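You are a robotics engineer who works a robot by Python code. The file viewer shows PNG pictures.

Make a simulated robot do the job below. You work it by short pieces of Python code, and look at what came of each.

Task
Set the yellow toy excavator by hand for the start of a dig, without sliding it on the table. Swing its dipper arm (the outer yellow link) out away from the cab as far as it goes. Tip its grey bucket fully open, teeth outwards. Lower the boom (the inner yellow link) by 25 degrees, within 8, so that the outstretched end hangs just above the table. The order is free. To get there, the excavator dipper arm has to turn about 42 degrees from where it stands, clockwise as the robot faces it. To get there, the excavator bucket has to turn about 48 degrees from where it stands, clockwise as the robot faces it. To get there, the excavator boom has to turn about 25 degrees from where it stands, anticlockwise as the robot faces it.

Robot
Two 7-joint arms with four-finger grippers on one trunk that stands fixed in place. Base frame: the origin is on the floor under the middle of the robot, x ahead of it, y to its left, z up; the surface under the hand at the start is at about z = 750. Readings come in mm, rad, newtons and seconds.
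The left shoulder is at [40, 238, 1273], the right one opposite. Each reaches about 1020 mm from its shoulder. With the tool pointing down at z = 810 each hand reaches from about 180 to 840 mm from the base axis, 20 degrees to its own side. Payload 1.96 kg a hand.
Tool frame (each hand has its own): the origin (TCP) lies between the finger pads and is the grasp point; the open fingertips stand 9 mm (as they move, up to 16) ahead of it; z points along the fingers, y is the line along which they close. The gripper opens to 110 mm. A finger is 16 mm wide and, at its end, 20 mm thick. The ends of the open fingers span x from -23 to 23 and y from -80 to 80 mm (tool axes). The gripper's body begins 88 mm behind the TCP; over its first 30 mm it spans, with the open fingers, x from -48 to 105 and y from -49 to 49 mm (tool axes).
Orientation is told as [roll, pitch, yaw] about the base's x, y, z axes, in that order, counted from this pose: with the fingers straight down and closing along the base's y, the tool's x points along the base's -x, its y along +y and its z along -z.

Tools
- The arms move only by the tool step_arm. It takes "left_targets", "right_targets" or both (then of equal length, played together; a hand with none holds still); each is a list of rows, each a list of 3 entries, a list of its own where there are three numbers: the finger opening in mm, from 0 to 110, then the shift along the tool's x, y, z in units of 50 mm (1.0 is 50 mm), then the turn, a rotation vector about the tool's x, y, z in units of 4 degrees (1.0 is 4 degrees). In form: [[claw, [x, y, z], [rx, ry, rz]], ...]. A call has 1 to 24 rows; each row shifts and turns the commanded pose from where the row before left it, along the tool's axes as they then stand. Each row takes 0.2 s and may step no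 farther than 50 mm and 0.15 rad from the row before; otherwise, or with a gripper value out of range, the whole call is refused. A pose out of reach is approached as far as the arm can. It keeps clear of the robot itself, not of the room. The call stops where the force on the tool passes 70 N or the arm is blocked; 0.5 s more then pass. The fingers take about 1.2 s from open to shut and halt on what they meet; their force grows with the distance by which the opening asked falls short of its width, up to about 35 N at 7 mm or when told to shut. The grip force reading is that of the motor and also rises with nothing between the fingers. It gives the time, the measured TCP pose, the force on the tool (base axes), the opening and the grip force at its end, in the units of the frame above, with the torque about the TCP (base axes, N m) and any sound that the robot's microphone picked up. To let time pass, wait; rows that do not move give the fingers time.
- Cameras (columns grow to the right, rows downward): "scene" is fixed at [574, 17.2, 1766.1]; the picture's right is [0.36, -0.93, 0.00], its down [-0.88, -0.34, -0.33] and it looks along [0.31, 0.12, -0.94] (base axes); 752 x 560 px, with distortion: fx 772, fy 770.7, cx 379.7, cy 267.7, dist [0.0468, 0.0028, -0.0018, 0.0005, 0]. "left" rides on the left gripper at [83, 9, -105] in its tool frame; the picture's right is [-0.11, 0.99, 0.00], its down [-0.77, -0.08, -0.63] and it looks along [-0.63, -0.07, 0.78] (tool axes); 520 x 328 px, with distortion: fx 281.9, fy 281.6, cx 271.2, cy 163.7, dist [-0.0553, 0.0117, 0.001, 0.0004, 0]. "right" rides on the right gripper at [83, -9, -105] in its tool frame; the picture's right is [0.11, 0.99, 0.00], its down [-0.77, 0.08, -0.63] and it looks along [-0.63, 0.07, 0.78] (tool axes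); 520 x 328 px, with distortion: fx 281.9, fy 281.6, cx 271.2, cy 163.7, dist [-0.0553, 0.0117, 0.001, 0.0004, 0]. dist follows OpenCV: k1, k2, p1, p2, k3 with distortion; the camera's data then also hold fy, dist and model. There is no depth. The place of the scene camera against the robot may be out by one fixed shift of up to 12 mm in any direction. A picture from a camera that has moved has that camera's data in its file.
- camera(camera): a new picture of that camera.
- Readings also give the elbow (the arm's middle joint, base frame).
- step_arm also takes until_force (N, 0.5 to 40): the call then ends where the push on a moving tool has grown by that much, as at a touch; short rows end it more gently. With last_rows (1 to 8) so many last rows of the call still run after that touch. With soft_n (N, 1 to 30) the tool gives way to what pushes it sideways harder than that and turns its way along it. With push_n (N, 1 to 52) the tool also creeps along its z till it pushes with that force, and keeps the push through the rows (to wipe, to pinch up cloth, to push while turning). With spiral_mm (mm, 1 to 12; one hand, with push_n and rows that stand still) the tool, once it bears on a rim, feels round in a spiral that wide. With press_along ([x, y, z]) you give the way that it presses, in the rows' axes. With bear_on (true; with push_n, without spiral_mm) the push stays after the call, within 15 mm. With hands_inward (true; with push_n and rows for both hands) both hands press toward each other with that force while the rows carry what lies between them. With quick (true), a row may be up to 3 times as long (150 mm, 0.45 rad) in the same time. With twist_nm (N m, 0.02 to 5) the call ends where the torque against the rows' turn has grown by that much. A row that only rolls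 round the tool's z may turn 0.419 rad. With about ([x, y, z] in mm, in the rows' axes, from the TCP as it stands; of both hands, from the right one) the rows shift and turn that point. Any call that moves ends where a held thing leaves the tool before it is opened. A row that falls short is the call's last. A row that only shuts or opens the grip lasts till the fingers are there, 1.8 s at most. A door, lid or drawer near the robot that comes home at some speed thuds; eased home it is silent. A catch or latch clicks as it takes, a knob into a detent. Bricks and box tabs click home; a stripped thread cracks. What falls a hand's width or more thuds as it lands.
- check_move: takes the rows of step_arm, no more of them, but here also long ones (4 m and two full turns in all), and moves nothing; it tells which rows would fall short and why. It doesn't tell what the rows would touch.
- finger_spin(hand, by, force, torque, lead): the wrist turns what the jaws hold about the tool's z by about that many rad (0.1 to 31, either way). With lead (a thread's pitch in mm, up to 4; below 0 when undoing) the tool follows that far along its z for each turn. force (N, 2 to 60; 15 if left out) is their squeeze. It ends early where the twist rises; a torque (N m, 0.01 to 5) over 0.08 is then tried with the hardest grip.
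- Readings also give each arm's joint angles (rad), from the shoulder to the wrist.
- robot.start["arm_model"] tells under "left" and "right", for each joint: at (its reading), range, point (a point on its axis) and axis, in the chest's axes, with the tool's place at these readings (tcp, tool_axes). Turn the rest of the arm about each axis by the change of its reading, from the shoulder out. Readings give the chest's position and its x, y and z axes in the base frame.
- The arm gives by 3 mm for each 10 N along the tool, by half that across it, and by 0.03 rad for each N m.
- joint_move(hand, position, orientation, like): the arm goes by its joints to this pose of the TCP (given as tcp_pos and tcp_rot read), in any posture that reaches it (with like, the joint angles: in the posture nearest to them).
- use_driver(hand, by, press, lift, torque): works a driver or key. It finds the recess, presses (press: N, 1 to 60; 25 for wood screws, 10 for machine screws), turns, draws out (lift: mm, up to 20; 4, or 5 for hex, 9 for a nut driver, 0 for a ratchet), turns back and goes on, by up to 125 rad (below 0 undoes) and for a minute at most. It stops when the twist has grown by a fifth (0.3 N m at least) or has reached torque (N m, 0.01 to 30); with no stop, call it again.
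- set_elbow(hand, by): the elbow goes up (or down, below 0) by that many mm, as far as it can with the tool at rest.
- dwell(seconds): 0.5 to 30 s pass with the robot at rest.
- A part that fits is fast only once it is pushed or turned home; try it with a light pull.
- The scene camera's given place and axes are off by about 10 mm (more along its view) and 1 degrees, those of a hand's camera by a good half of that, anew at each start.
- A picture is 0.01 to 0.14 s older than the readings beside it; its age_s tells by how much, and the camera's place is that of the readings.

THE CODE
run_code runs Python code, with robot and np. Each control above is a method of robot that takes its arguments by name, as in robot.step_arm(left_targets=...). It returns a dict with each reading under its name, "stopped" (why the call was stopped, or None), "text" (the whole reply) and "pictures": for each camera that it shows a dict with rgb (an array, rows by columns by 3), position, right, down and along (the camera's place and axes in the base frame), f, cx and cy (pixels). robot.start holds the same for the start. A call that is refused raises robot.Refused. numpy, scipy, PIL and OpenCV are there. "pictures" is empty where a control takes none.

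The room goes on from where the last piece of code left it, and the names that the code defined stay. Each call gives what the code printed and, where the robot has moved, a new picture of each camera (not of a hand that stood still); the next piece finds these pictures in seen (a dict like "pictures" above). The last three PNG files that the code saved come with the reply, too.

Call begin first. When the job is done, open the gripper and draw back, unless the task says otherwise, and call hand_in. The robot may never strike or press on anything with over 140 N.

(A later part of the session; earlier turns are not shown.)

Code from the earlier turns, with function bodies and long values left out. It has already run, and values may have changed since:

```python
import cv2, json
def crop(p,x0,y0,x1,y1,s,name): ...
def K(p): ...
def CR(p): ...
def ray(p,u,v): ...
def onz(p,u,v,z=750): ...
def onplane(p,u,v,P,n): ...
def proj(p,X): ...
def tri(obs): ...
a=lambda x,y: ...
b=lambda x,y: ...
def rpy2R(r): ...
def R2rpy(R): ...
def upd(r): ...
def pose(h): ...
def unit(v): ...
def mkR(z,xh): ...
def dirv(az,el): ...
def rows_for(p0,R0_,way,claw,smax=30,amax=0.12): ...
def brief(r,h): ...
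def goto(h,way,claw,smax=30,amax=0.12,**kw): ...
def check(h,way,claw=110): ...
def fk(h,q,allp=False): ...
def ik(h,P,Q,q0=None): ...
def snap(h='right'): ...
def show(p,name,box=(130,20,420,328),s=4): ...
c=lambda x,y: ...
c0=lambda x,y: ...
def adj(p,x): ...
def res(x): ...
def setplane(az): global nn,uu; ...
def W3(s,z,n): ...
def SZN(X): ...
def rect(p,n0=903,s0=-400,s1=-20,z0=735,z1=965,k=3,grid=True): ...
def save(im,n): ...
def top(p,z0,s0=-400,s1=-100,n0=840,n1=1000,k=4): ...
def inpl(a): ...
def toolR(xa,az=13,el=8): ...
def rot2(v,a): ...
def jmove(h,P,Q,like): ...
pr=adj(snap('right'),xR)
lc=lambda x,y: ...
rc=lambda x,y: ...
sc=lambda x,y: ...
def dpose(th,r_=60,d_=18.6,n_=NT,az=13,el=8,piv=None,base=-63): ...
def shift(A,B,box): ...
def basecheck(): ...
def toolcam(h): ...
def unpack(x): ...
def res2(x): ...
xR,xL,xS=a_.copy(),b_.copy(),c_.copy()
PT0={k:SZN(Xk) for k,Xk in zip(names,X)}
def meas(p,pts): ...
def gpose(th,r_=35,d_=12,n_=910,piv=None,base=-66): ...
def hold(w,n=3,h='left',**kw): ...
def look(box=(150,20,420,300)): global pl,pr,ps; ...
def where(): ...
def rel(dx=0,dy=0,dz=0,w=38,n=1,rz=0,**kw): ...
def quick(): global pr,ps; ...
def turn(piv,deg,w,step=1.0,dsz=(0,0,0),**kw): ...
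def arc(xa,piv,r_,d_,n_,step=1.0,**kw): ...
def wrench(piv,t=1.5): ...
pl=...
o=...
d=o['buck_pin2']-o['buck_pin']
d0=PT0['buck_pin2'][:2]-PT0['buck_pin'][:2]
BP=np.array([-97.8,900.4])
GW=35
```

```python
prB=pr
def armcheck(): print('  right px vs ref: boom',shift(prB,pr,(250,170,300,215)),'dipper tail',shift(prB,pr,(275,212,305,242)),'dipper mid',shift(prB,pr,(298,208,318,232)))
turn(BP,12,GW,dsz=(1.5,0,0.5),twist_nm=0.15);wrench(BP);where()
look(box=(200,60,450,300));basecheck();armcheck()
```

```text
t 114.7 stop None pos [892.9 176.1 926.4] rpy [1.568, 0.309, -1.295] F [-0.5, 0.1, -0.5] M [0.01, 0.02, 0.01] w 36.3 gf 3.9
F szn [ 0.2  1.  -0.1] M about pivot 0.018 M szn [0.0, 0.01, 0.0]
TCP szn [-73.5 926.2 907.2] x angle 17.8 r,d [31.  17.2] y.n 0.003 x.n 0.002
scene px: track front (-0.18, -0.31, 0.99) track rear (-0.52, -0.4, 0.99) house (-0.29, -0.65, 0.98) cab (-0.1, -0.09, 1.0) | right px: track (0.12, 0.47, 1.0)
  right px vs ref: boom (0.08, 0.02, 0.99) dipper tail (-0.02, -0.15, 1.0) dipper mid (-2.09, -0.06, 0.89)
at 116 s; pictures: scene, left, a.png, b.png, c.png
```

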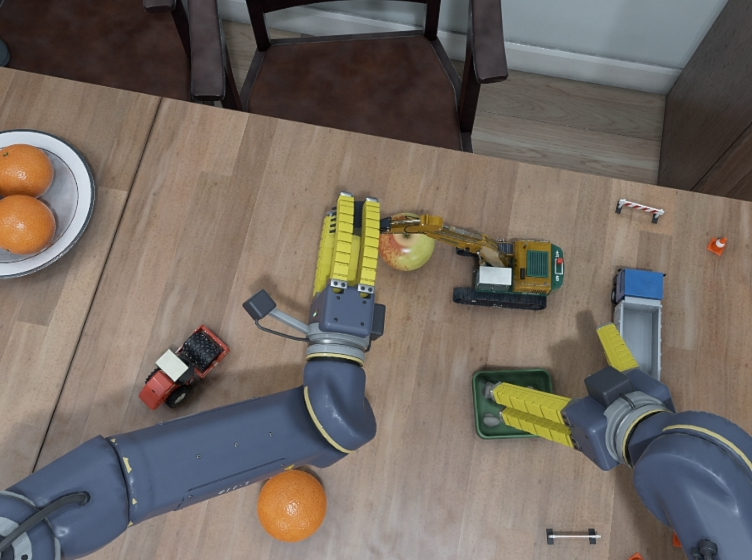

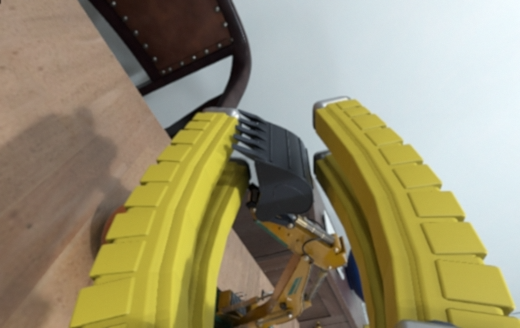

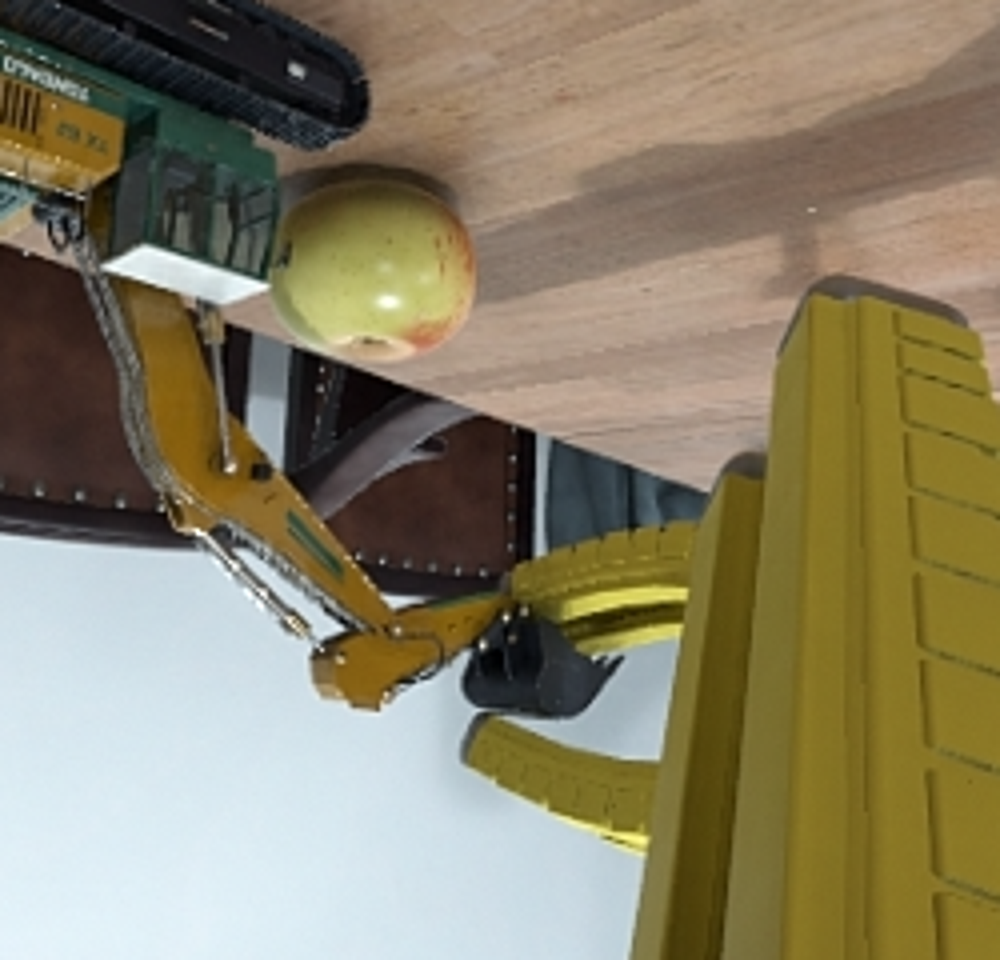

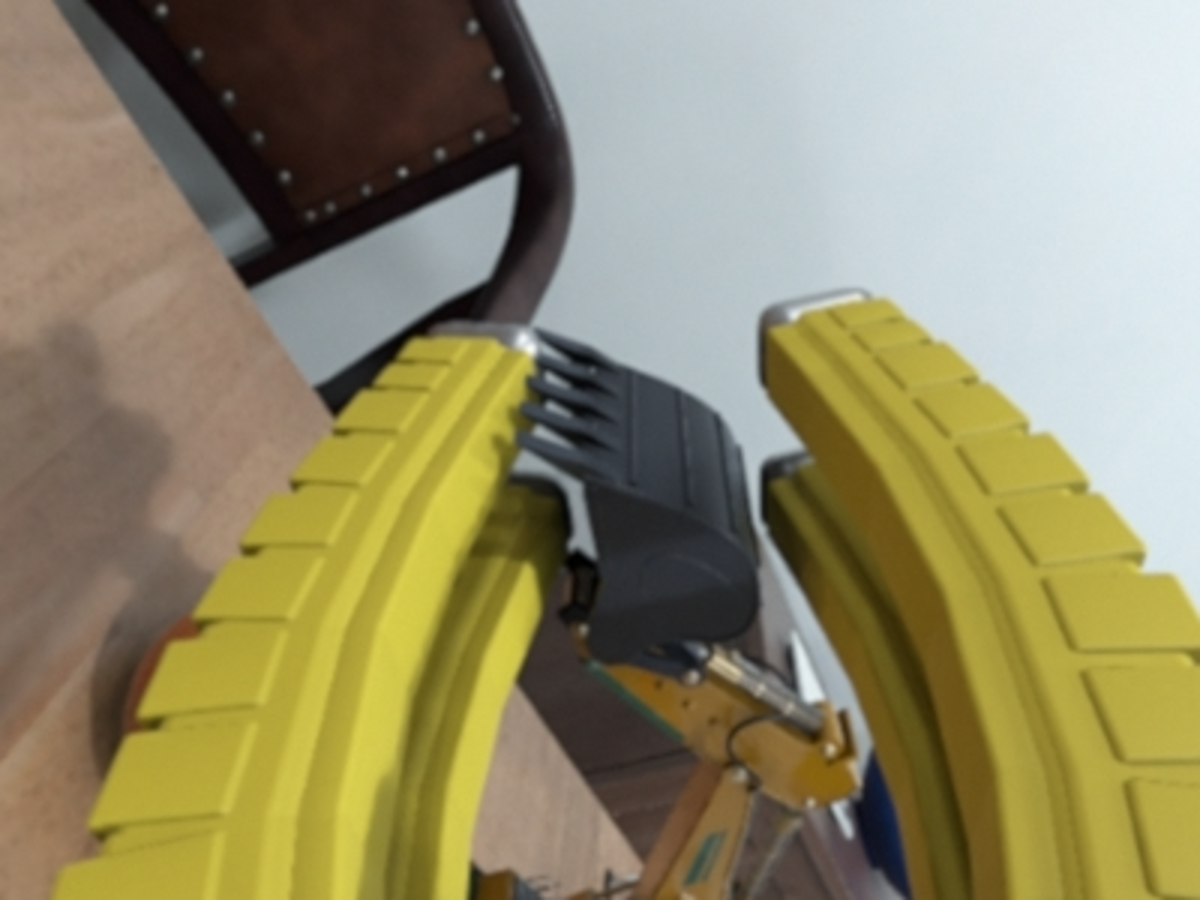

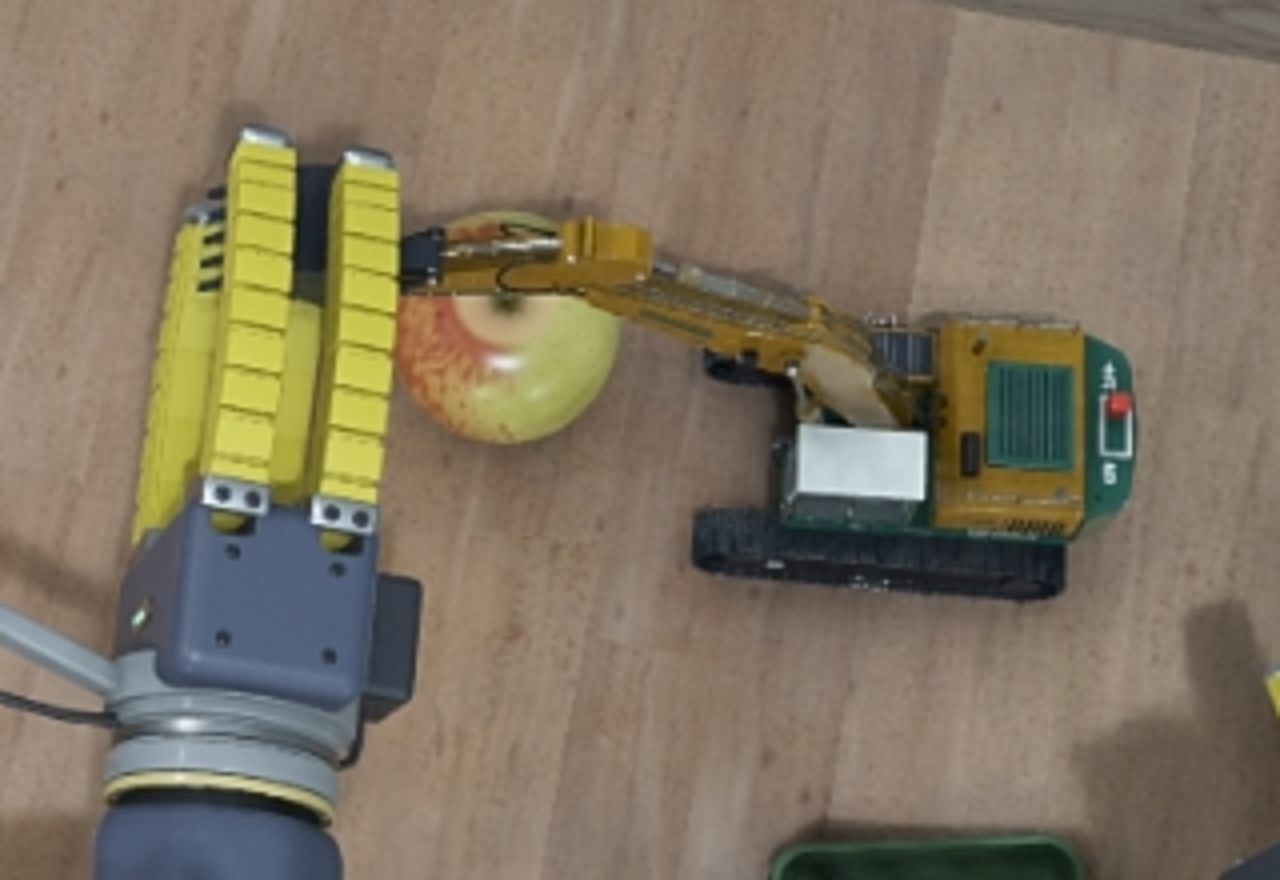

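```python
ims=[pr['rgb'][185:250,270:370]]
for i in range(5):
    r=turn(BP,3,GW,step=.75,twist_nm=0.15);wrench(BP,1.0);where();quick();armcheck()
    ims.append(pr['rgb'][185:250,270:370])
    sh=shift(prB,pr,(275,212,305,242))
    if r['stopped'] or abs(sh[1])>0.7: break
look(box=(200,60,450,300))
ims=(ims+ims[-1:]*6)[:6]
save(cv2.resize(np.vstack([np.hstack(ims[:2]),np.hstack(ims[2:4]),np.hstack(ims[4:6])]),None,fx=6,fy=6,interpolation=cv2.INTER_CUBIC),'c.png')
```

```text
t 117.4 stop None pos [894.1 175.4 928.2] rpy [1.572, 0.36, -1.296] F [0.9, -0.3, -0.2] M [0.03, 0.01, 0.03] w 36.3 gf 3.4
F szn [-0.  -0.7 -0.3] M about pivot -0.016 M szn [0.0, -0.02, 0.0]
TCP szn [-74.5 928.  908. ] x angle 20.6 r,d [31.6 17.6] y.n 0.000 x.n 0.001
scene px: track front (-0.25, -0.33, 0.99) track rear (-0.61, -0.36, 0.99) house (-0.33, -0.64, 0.98) cab (-0.17, -0.09, 1.0) | right px: track (0.08, 0.39, 1.0)
  right px vs ref: boom (0.05, -0.11, 0.99) dipper tail (0.01, -0.24, 0.99) dipper mid (-2.64, -0.07, 0.85)
t 119.7 stop None pos [892.7 172.5 928.9] rpy [1.57, 0.412, -1.294] F [1.0, -0.9, -1.2] M [-0.03, -0.01, 0.01] w 36.3 gf 3.8
F szn [ 0.7 -0.3  0.5] M about pivot 0.033 M szn [0.02, -0.03, 0.06]
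TCP szn [-77.3 928.8 905.9] x angle 23.6 r,d [30.2 17.8] y.n 0.002 x.n -0.001
scene px: track front (-0.26, -0.35, 0.99) track rear (-0.61, -0.37, 0.99) house (-0.33, -0.64, 0.98) cab (-0.17, -0.09, 1.0) | right px: track (0.15, 0.52, 1.0)
  right px vs ref: boom (0.11, -0.1, 0.99) dipper tail (0.08, -0.26, 0.99) dipper mid (-2.92, -0.05, 0.83)
t 122.0 stop None pos [893.2 170.9 929. ] rpy [1.573, 0.466, -1.296] F [-0.2, 0.6, -1.1] M [-0.02, -0.01, 0.02] w 36.3 gf 3.6
F szn [0.  0.4 0.9] M about pivot -0.032 M szn [0.01, 0.0, -0.04]
TCP szn [-79.  929.1 906. ] x angle 26.7 r,d [29.7 17.2] y.n -0.003 x.n 0.001
scene px: track front (-0.31, -0.35, 0.99) track rear (-0.65, -0.36, 0.99) house (-0.33, -0.6, 0.98) cab (-0.19, -0.11, 1.0) | right px: track (0.2, 0.5, 1.0)
  right px vs ref: boom (0.11, -0.11, 0.99) dipper tail (0.07, -0.31, 0.99) dipper mid (-3.56, -0.02, 0.79)
t 124.1 stop None pos [894.6 171.5 930.9] rpy [1.564, 0.517, -1.298] F [-0.1, 0.4, -1.3] M [-0.02, 0.0, 0.0] w 36.3 gf 3.6
F szn [-0.2  0.3 -0.3] M about pivot -0.026 M szn [0.01, -0.01, -0.04]
TCP szn [-78.4 930.9 907.6] x angle 29.6 r,d [31.9 16.9] y.n 0.005 x.n 0.003
scene px: track front (-0.44, -0.46, 0.99) track rear (-0.66, -0.31, 0.99) house (-0.37, -0.63, 0.98) cab (-0.27, -0.16, 1.0) | right px: track (0.25, 0.54, 1.0)
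  right px vs ref: boom (-0.22, 0.17, 0.99) dipper tail (-0.45, 0.12, 0.99) dipper mid (-4.07, 0.14, 0.72)
t 126.4 stop None pos [895.7 169.9 931.6] rpy [1.565, 0.57, -1.298] F [-0.5, -0.6, -1.4] M [-0.03, -0.01, 0.04] w 36.3 gf 3.8
F szn [-0.4 -0.8 -0.2] M about pivot 0.010 M szn [0.01, 0.01, 0.01]
TCP szn [-80.6 931.7 908.1] x angle 32.7 r,d [31.4 17.1] y.n 0.004 x.n 0.002
scene px: track front (-0.45, -0.47, 0.99) track rear (-0.65, -0.32, 0.99) house (-0.38, -0.61, 0.98) cab (-0.24, -0.19, 1.0) | right px: track (0.3, 0.55, 1.0)
  right px vs ref: boom (-0.77, 0.57, 0.98) dipper tail (-1.17, 0.75, 0.99) dipper mid (-3.87, 0.23, 0.61)
at 128 s; pictures: scene, left, a.png, b.png, c.png
```

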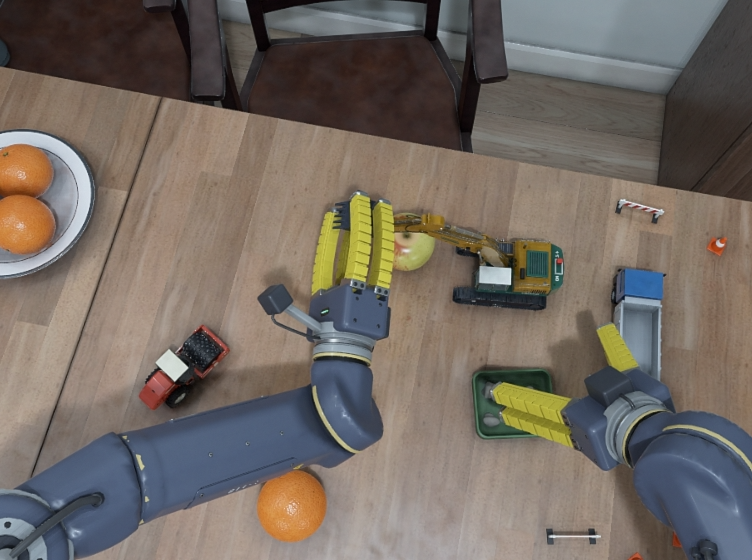

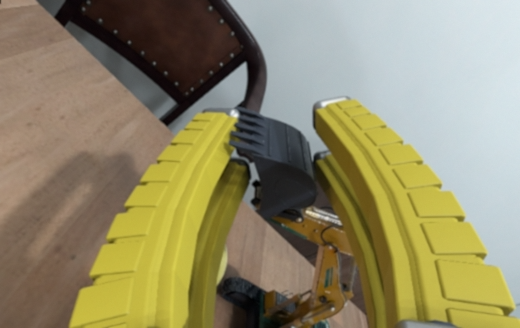

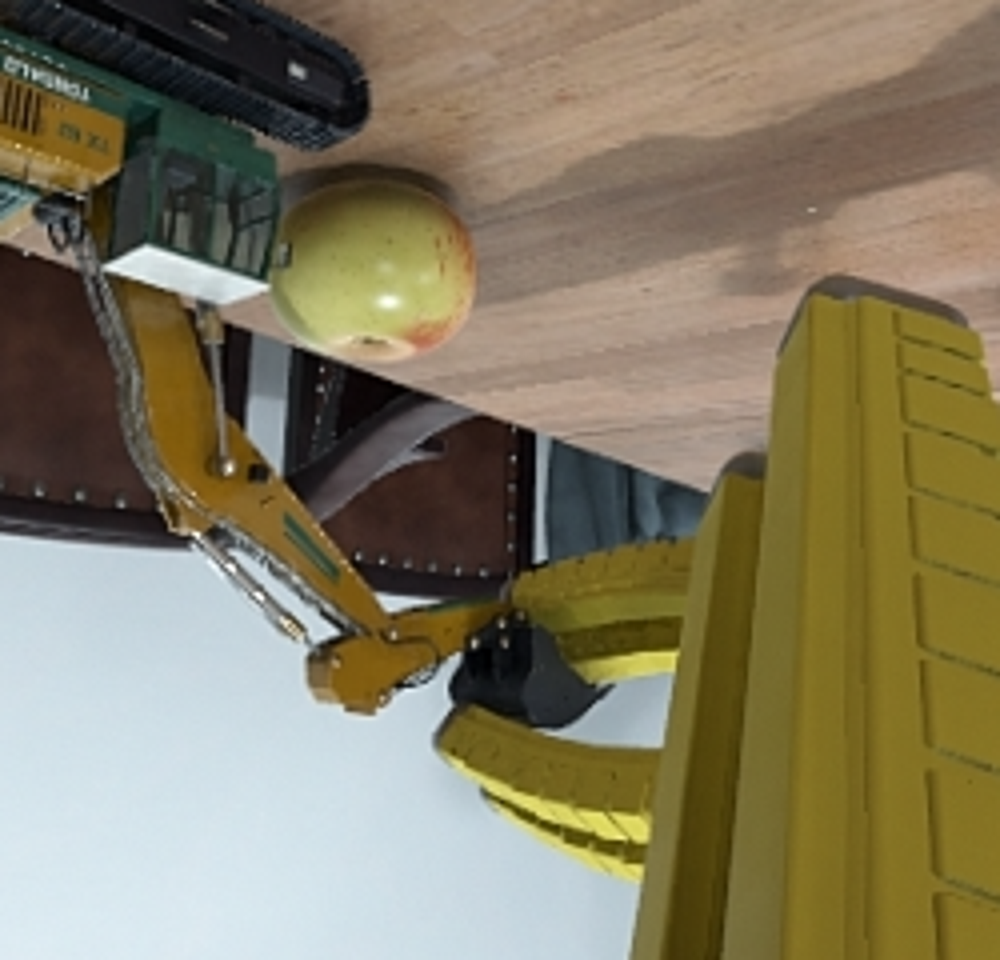

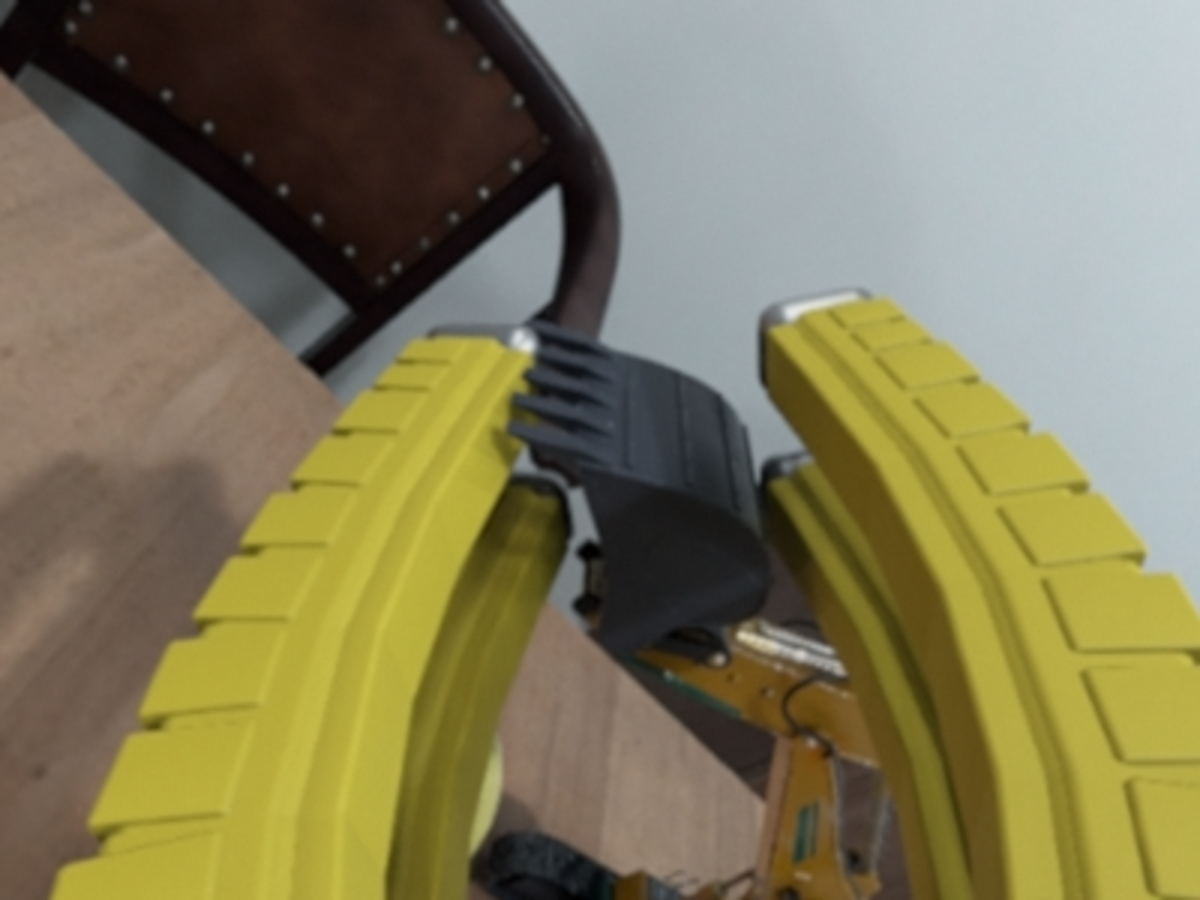

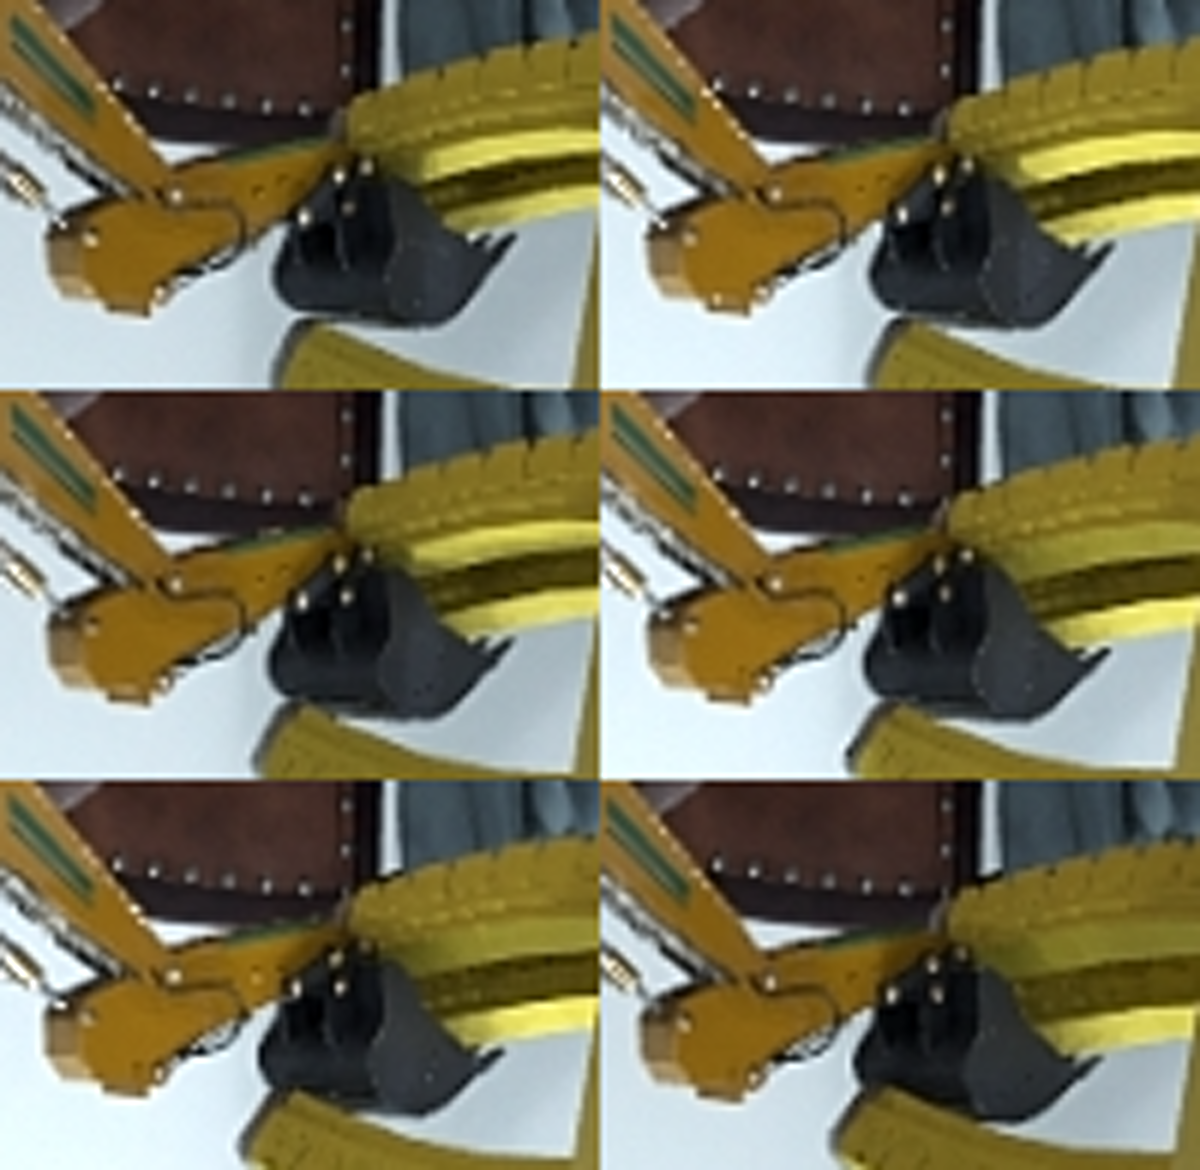

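```python
turn(BP,-4,GW,step=1);hold(50,4);quick();armcheck()
rel(dz=-60,w=50,n=10)
r=goto('left',[gpose(0,0,0,800,piv=np.array([-90,925.]),base=0)],80,smax=15,amax=.08)
look(box=(200,60,450,300));basecheck();armcheck()
save(rect(pl,n0=906,s0=-300,s1=-20,z0=780,z1=970,k=4),'c.png')
```

```text
t 128.8 stop None pos [893.9 170.9 930.6] rpy [1.571, 0.505, -1.294] F [0.8, -0.3, -0.1] M [-0.03, 0.04, 0.0] w 36.3 gf 4.3
t 130.1 stop None pos [894.  171.1 930.2] rpy [1.571, 0.505, -1.294] F [-0.2, 0.0, 0.3] M [-0.01, 0.0, -0.01] w 51.2 gf 3.2
scene px: track front (-0.49, -0.52, 0.99) track rear (-0.68, -0.34, 0.99) house (-0.44, -0.63, 0.98) cab (-0.26, -0.21, 1.0) | right px: track (0.3, 0.59, 1.0)
  right px vs ref: boom (-0.72, 0.58, 0.98) dipper tail (-1.15, 0.75, 0.99) dipper mid (-3.81, 0.18, 0.6)
t 132.5 stop None pos [837.2 154.  929.5] rpy [1.57, 0.505, -1.296] F [1.5, 0.3, 0.7] M [-0.01, -0.01, -0.01] w 51.2 gf 3.6
t 134.2 stop None pos [795.7 132.2 926.7] rpy [1.568, -0.009, -1.294] F [-0.9, 0.1, -0.1] M [-0.01, 0.03, 0.01] w 80.6 gf 2.2
scene px: track front (-0.51, -0.53, 0.99) track rear (-0.71, -0.32, 0.99) house (-0.43, -0.62, 0.98) cab (-0.34, -0.21, 1.0) | right px: track (0.28, 0.65, 1.0)
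  right px vs ref: boom (-0.75, 0.62, 0.98) dipper tail (-1.28, 0.78, 0.99) dipper mid (-4.06, 0.27, 0.59)
at 134 s; pictures: scene, left, a.png, b.png, c.png
```

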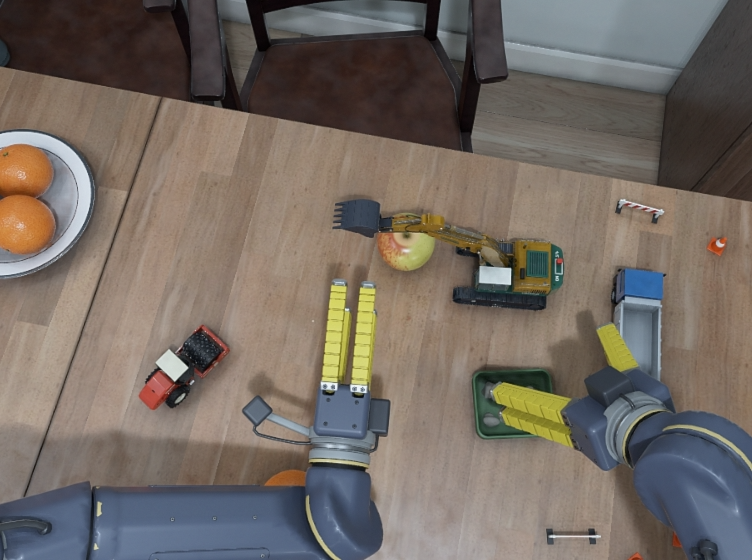

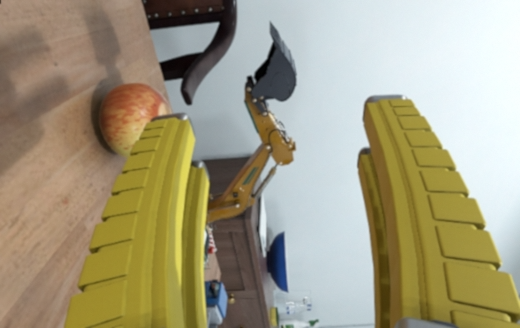

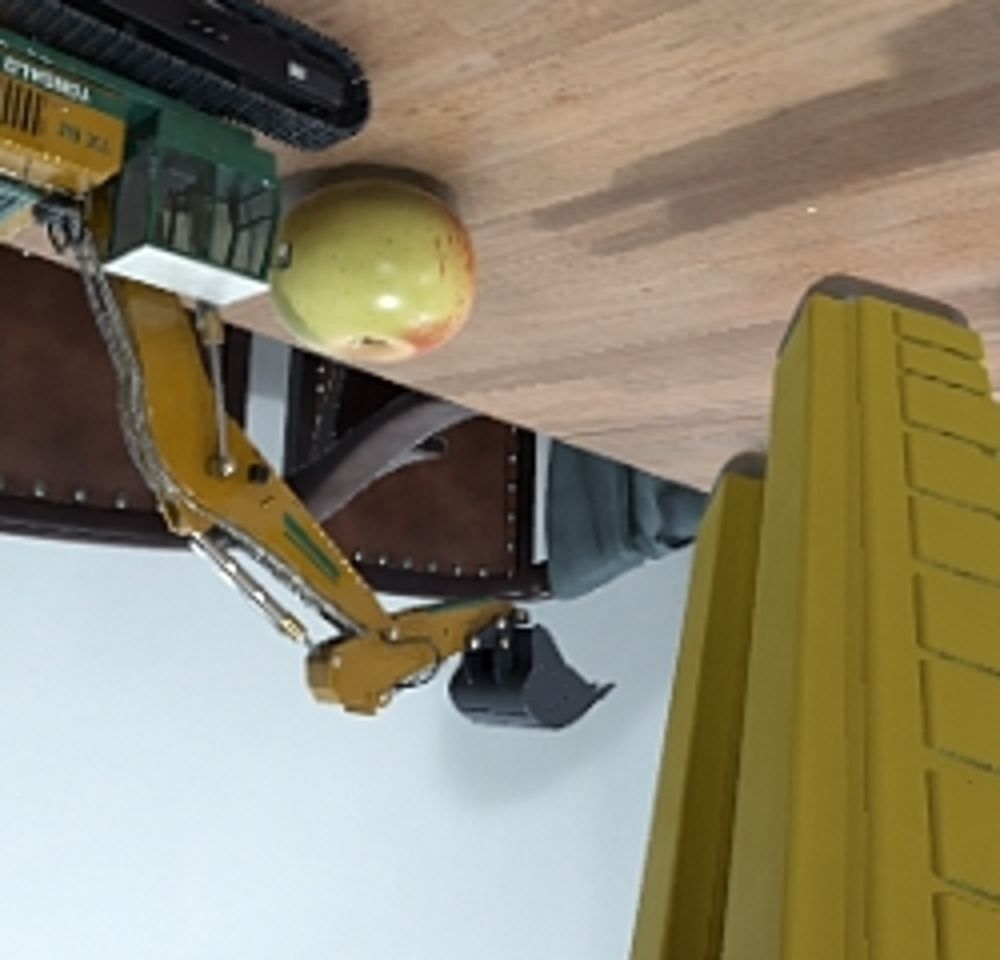

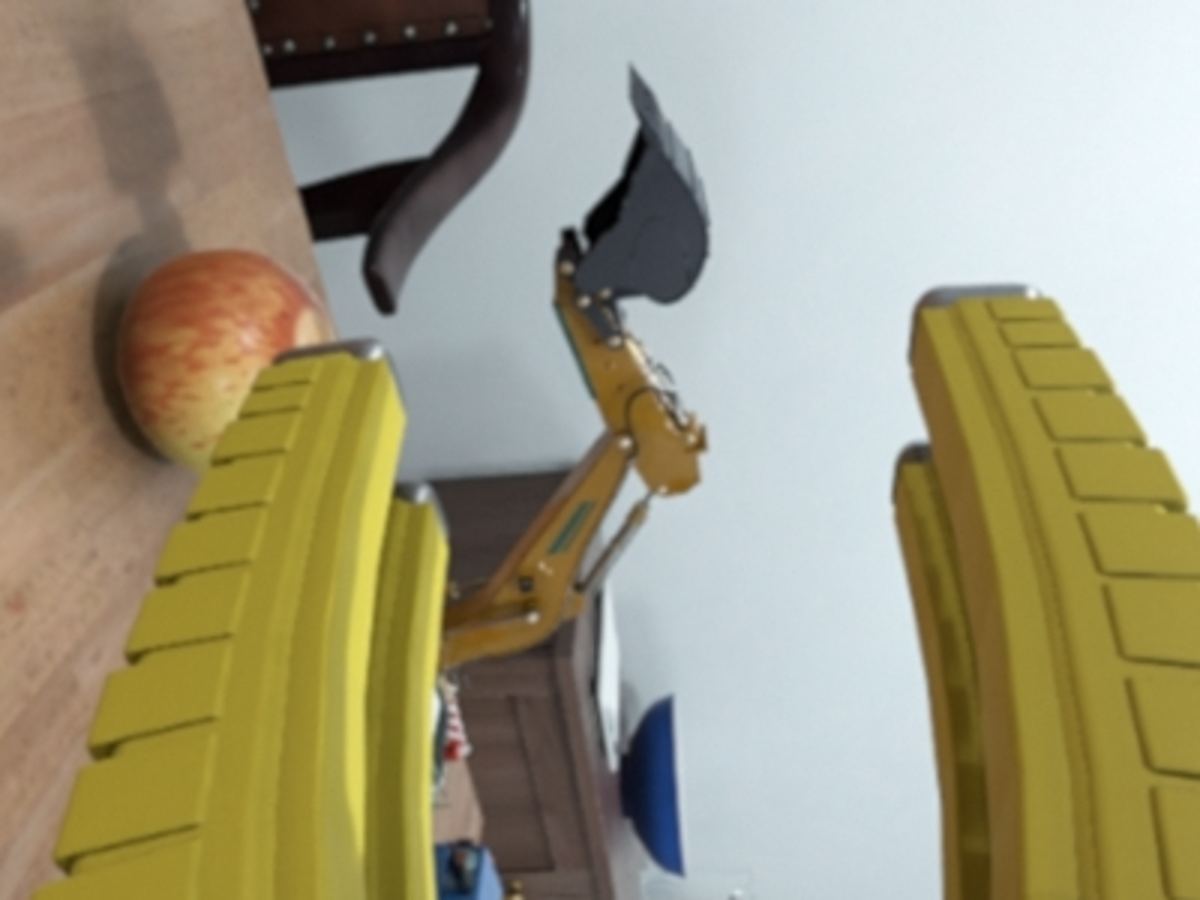

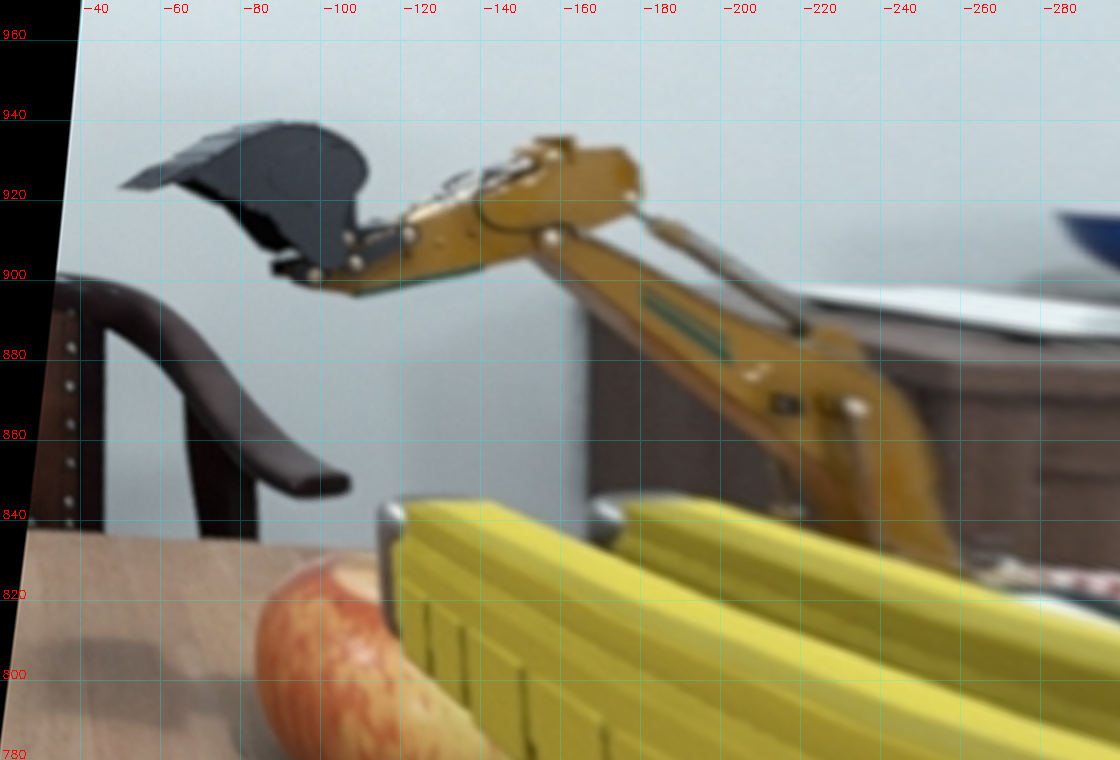

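```python
rb=lambda x,y:(200+x/4-.5,60+y/4-.5)
o=meas(pl,{'dip_pin':lc(623,441),'link_pin':lc(584,301),'buck_pin':lc(567,268),'dip_tail':lc(663,490),'buck_pin2':lc(605,293),'boom_cyl':lc(533,618),'lamp':lc(526,584)})
o2=meas(pr,{'dip_pin':rb(393,635),'boom_cyl':rb(226,468),'lamp':rb(258,473),'tooth_near':rb(615,683),'buck_pin':rb(521,616),'link_pin':rb(501,625),'dip_tail':rb(336,660)})
prC=pr
def bpose(K,n_=909,xa=-82,gap=0):
    v=np.array(K)+rot2([-23-gap,12],xa)
    return W3(v[0],v[1],n_),toolR(xa,15.8,0)
K0=np.array([-177.,933.5])
way=[bpose(K0,850,gap=14)]
check('left',way+[bpose(K0,909,gap=14),bpose(K0,909),bpose([-125,878],909)])
r=goto('left',way,5,smax=12,amax=.1);hold(5,2);where()
look(box=(200,60,450,300))
```

```text
dip_pin [-157.3  910.1] moved [0.4 0. ]
   link_pin [-108.6  904.5] moved [21.3 37. ]
   buck_pin [-98.6 901.2] moved [27.5 42.8]
   dip_tail [-179.3  920.9] moved [-15.6 -11.7]
   buck_pin2 [-106.9  910.5] moved [ 8.  46.7]
   boom_cyl [-229.2  869.6] moved [ 0.1 -1.6]
   lamp [-214.9  869.3] moved [ 1.6 -0.8]
   BOOM boom_cyl dip_pin turn 0.9 len 82.5 (81.5)
   DIPPER dip_pin link_pin turn 50.2 len 49.0 (51.0)
   DIPPER dip_tail link_pin turn 49.4 len 72.6 (73.5)
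   DIPPER dip_pin buck_pin turn 49.9 len 59.4 (60.6)
   dip_pin [-159.6  912.5] moved [-1.9  2.5]
   boom_cyl [-231.4  871.7] moved [-2.1  0.5]
   lamp [-217.8  870.6] moved [-1.3  0.6]
   tooth_near [-53.6 922.5] moved [ 63.  112.6]
   buck_pin [-99.1 901.9] moved [26.9 43.5]
   link_pin [-109.7  905.8] moved [20.1 38.3]
   dip_tail [-181.1  921.5] moved [-17.4 -11.1]
   BOOM boom_cyl dip_pin turn 1.2 len 82.6 (81.5)
   DIPPER dip_pin link_pin turn 49.1 len 50.3 (51.0)
   DIPPER dip_tail link_pin turn 50.1 len 73.2 (73.5)
   DIPPER dip_pin buck_pin turn 48.5 len 61.4 (60.6)
   BUCKET buck_pin tooth_near turn 103.2 len 50.0 (49.5)
every row is in reach
t 137.7 stop None pos [861.3  66.  971. ] rpy [1.557, -1.424, -1.281] F [-0.4, 2.2, -0.3] M [0.02, -0.01, 0.03] w 5.5 gf 4.9
t 138.2 stop None pos [861.3  66.3 971.4] rpy [1.574, -1.423, -1.296] F [0.9, 0.7, 0.1] M [0.01, -0.02, 0.0] w 5.5 gf 5.2
TCP szn [-170.7  971.4  846.8] x angle -81.5 r,d [-81.  -61.7] y.n -0.002 x.n 0.000
at 138 s; pictures: scene, left, a.png, b.png, c.png
```

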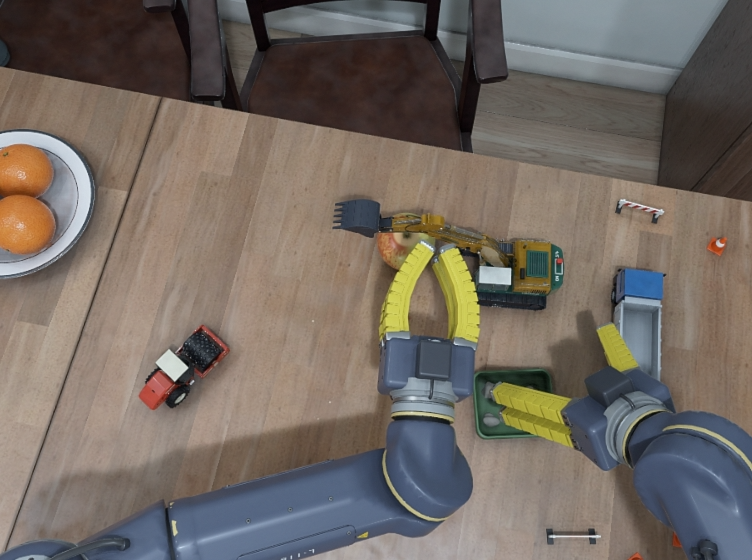

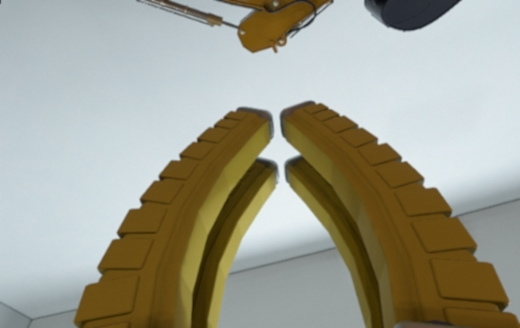

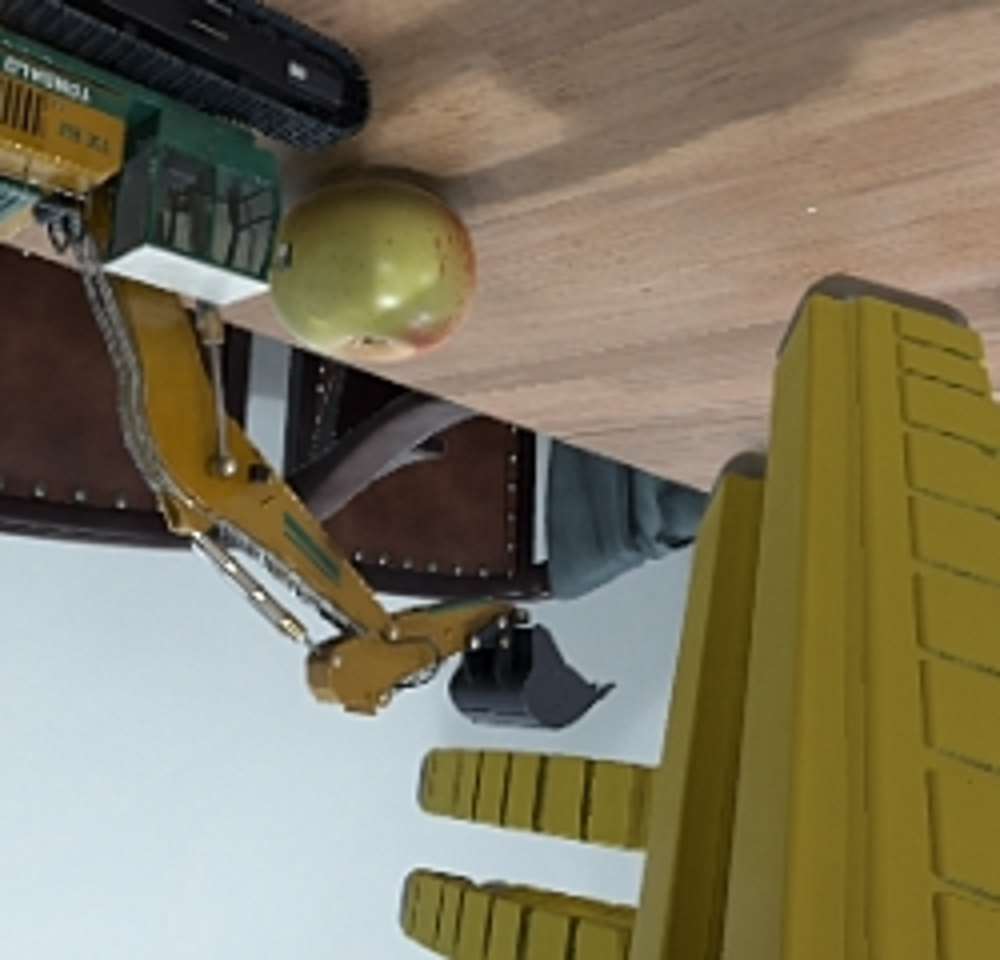

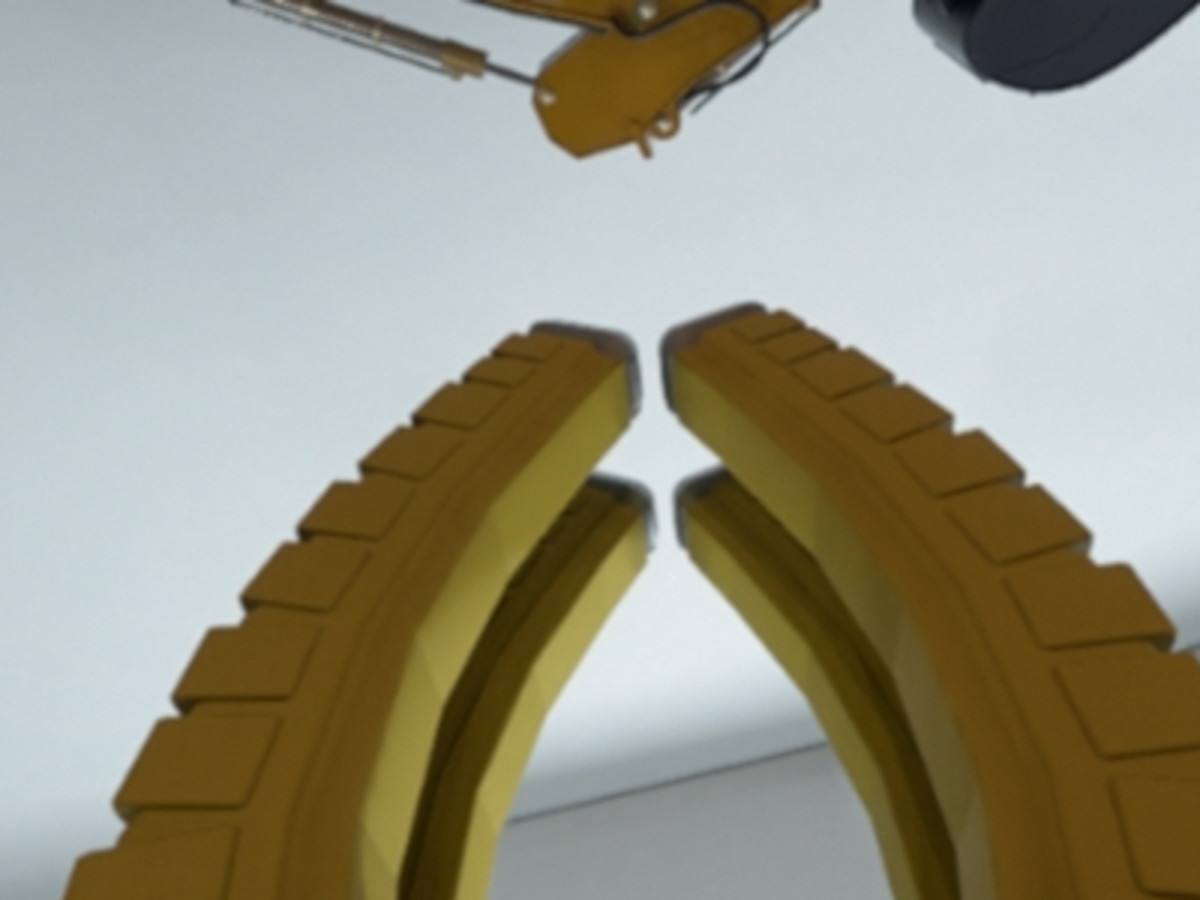

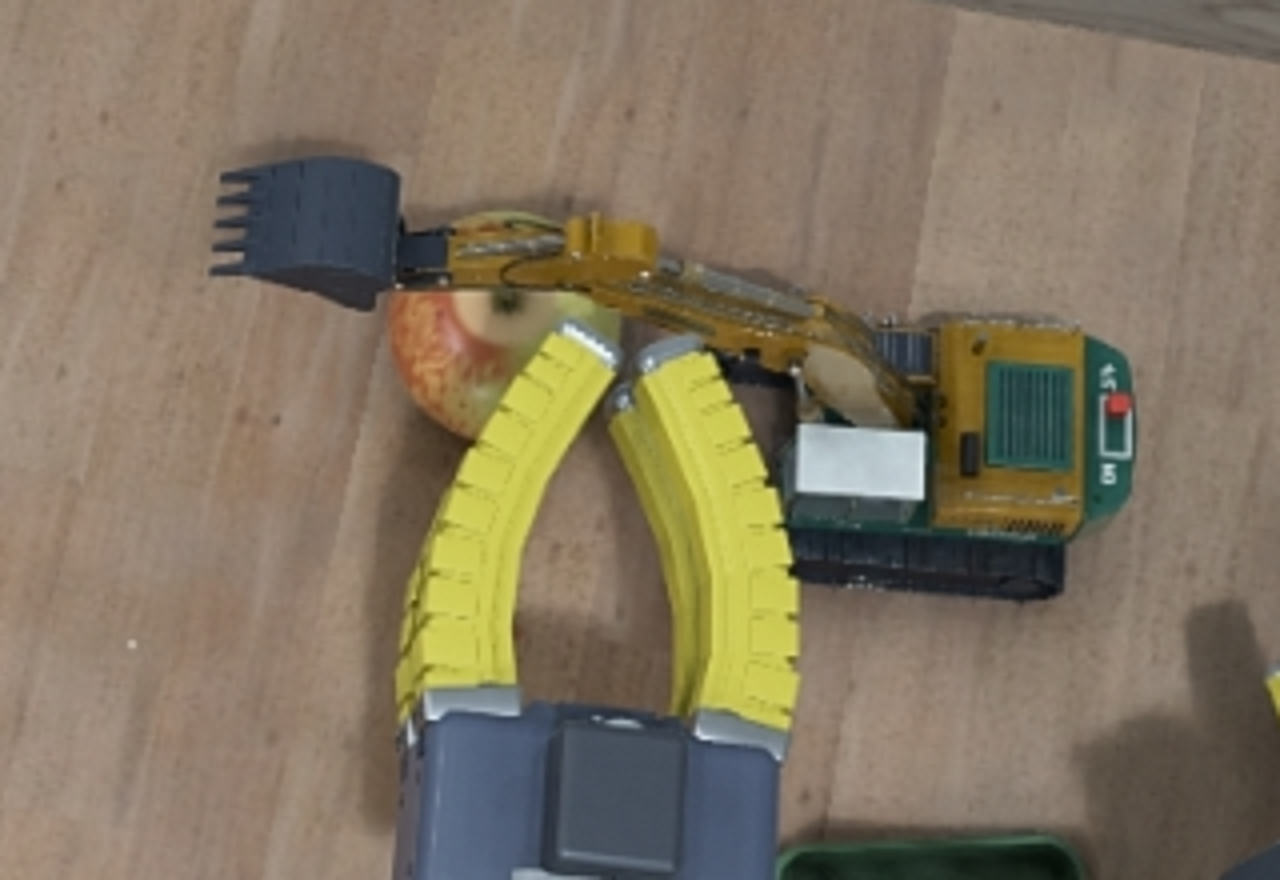

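```python
GW=5
r=goto('left',[bpose(K0,913,gap=12)],GW,smax=8,until_force=3);where()
r=goto('left',[bpose(K0,913,gap=3)],GW,smax=2,until_force=3);where();quick();armcheck()
pl=adj(snap('left'),xL);crop(pl,160,0,380,200,5,'d.png')
FP=np.array([-270.,793.])
def Kat(a): return FP+rot2(K0-FP,-a)
r=goto('left',[bpose(K0,913)]+[bpose(Kat(a),913) for a in np.arange(.5,5.1,.5)],GW,until_force=5);wrench(FP);where()
look(box=(150,20,420,300));basecheck()
```

```text
t 141.4 stop None pos [925.2  84.6 970.6] rpy [1.587, -1.431, -1.307] F [0.0, -1.2, 0.4] M [0.0, -0.01, 0.01] w 5.5 gf 5.2
TCP szn [-170.5  970.6  913.3] x angle -82.0 r,d [-79.6 -62.2] y.n -0.004 x.n 0.002
t 142.8 stop None pos [924.3  85.8 959.9] rpy [1.589, -1.431, -1.317] F [0.4, 0.0, 0.8] M [-0.01, -0.03, 0.03] w 5.5 gf 4.7
TCP szn [-169.1  959.9  912.7] x angle -82.0 r,d [-68.9 -62.3] y.n 0.004 x.n 0.003
scene px: track front (21.78, 1.6, 0.85) track rear (-0.78, -0.29, 0.99) house (-0.43, -0.56, 0.98) cab (0.16, -0.11, 0.91) | right px: track (0.53, 0.69, 0.99)
  right px vs ref: boom (-0.84, 0.81, 0.93) dipper tail (-0.85, 0.73, 0.52) dipper mid (-3.68, -0.29, 0.59)
t 145.3 stop None pos [921.4  99.5 949.8] rpy [1.556, -1.433, -1.283] F [-0.2, 0.1, 1.1] M [0.0, -0.02, -0.02] w 5.5 gf 5.3
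F szn [ 0.6 -0.4  0.5] M about pivot -0.139 M szn [0.0, -0.01, 0.0]
TCP szn [-154.9  949.9  914. ] x angle -82.1 r,d [-56.9 -49.8] y.n 0.003 x.n -0.002
scene px: track front (9.57, 0.76, 0.83) track rear (-0.76, -0.25, 0.99) house (-0.4, -0.61, 0.98) cab (-0.38, -0.14, 0.99) | right px: track (0.29, 0.6, 0.99)
at 147 s; pictures: scene, left, a.png, b.png, c.png
```

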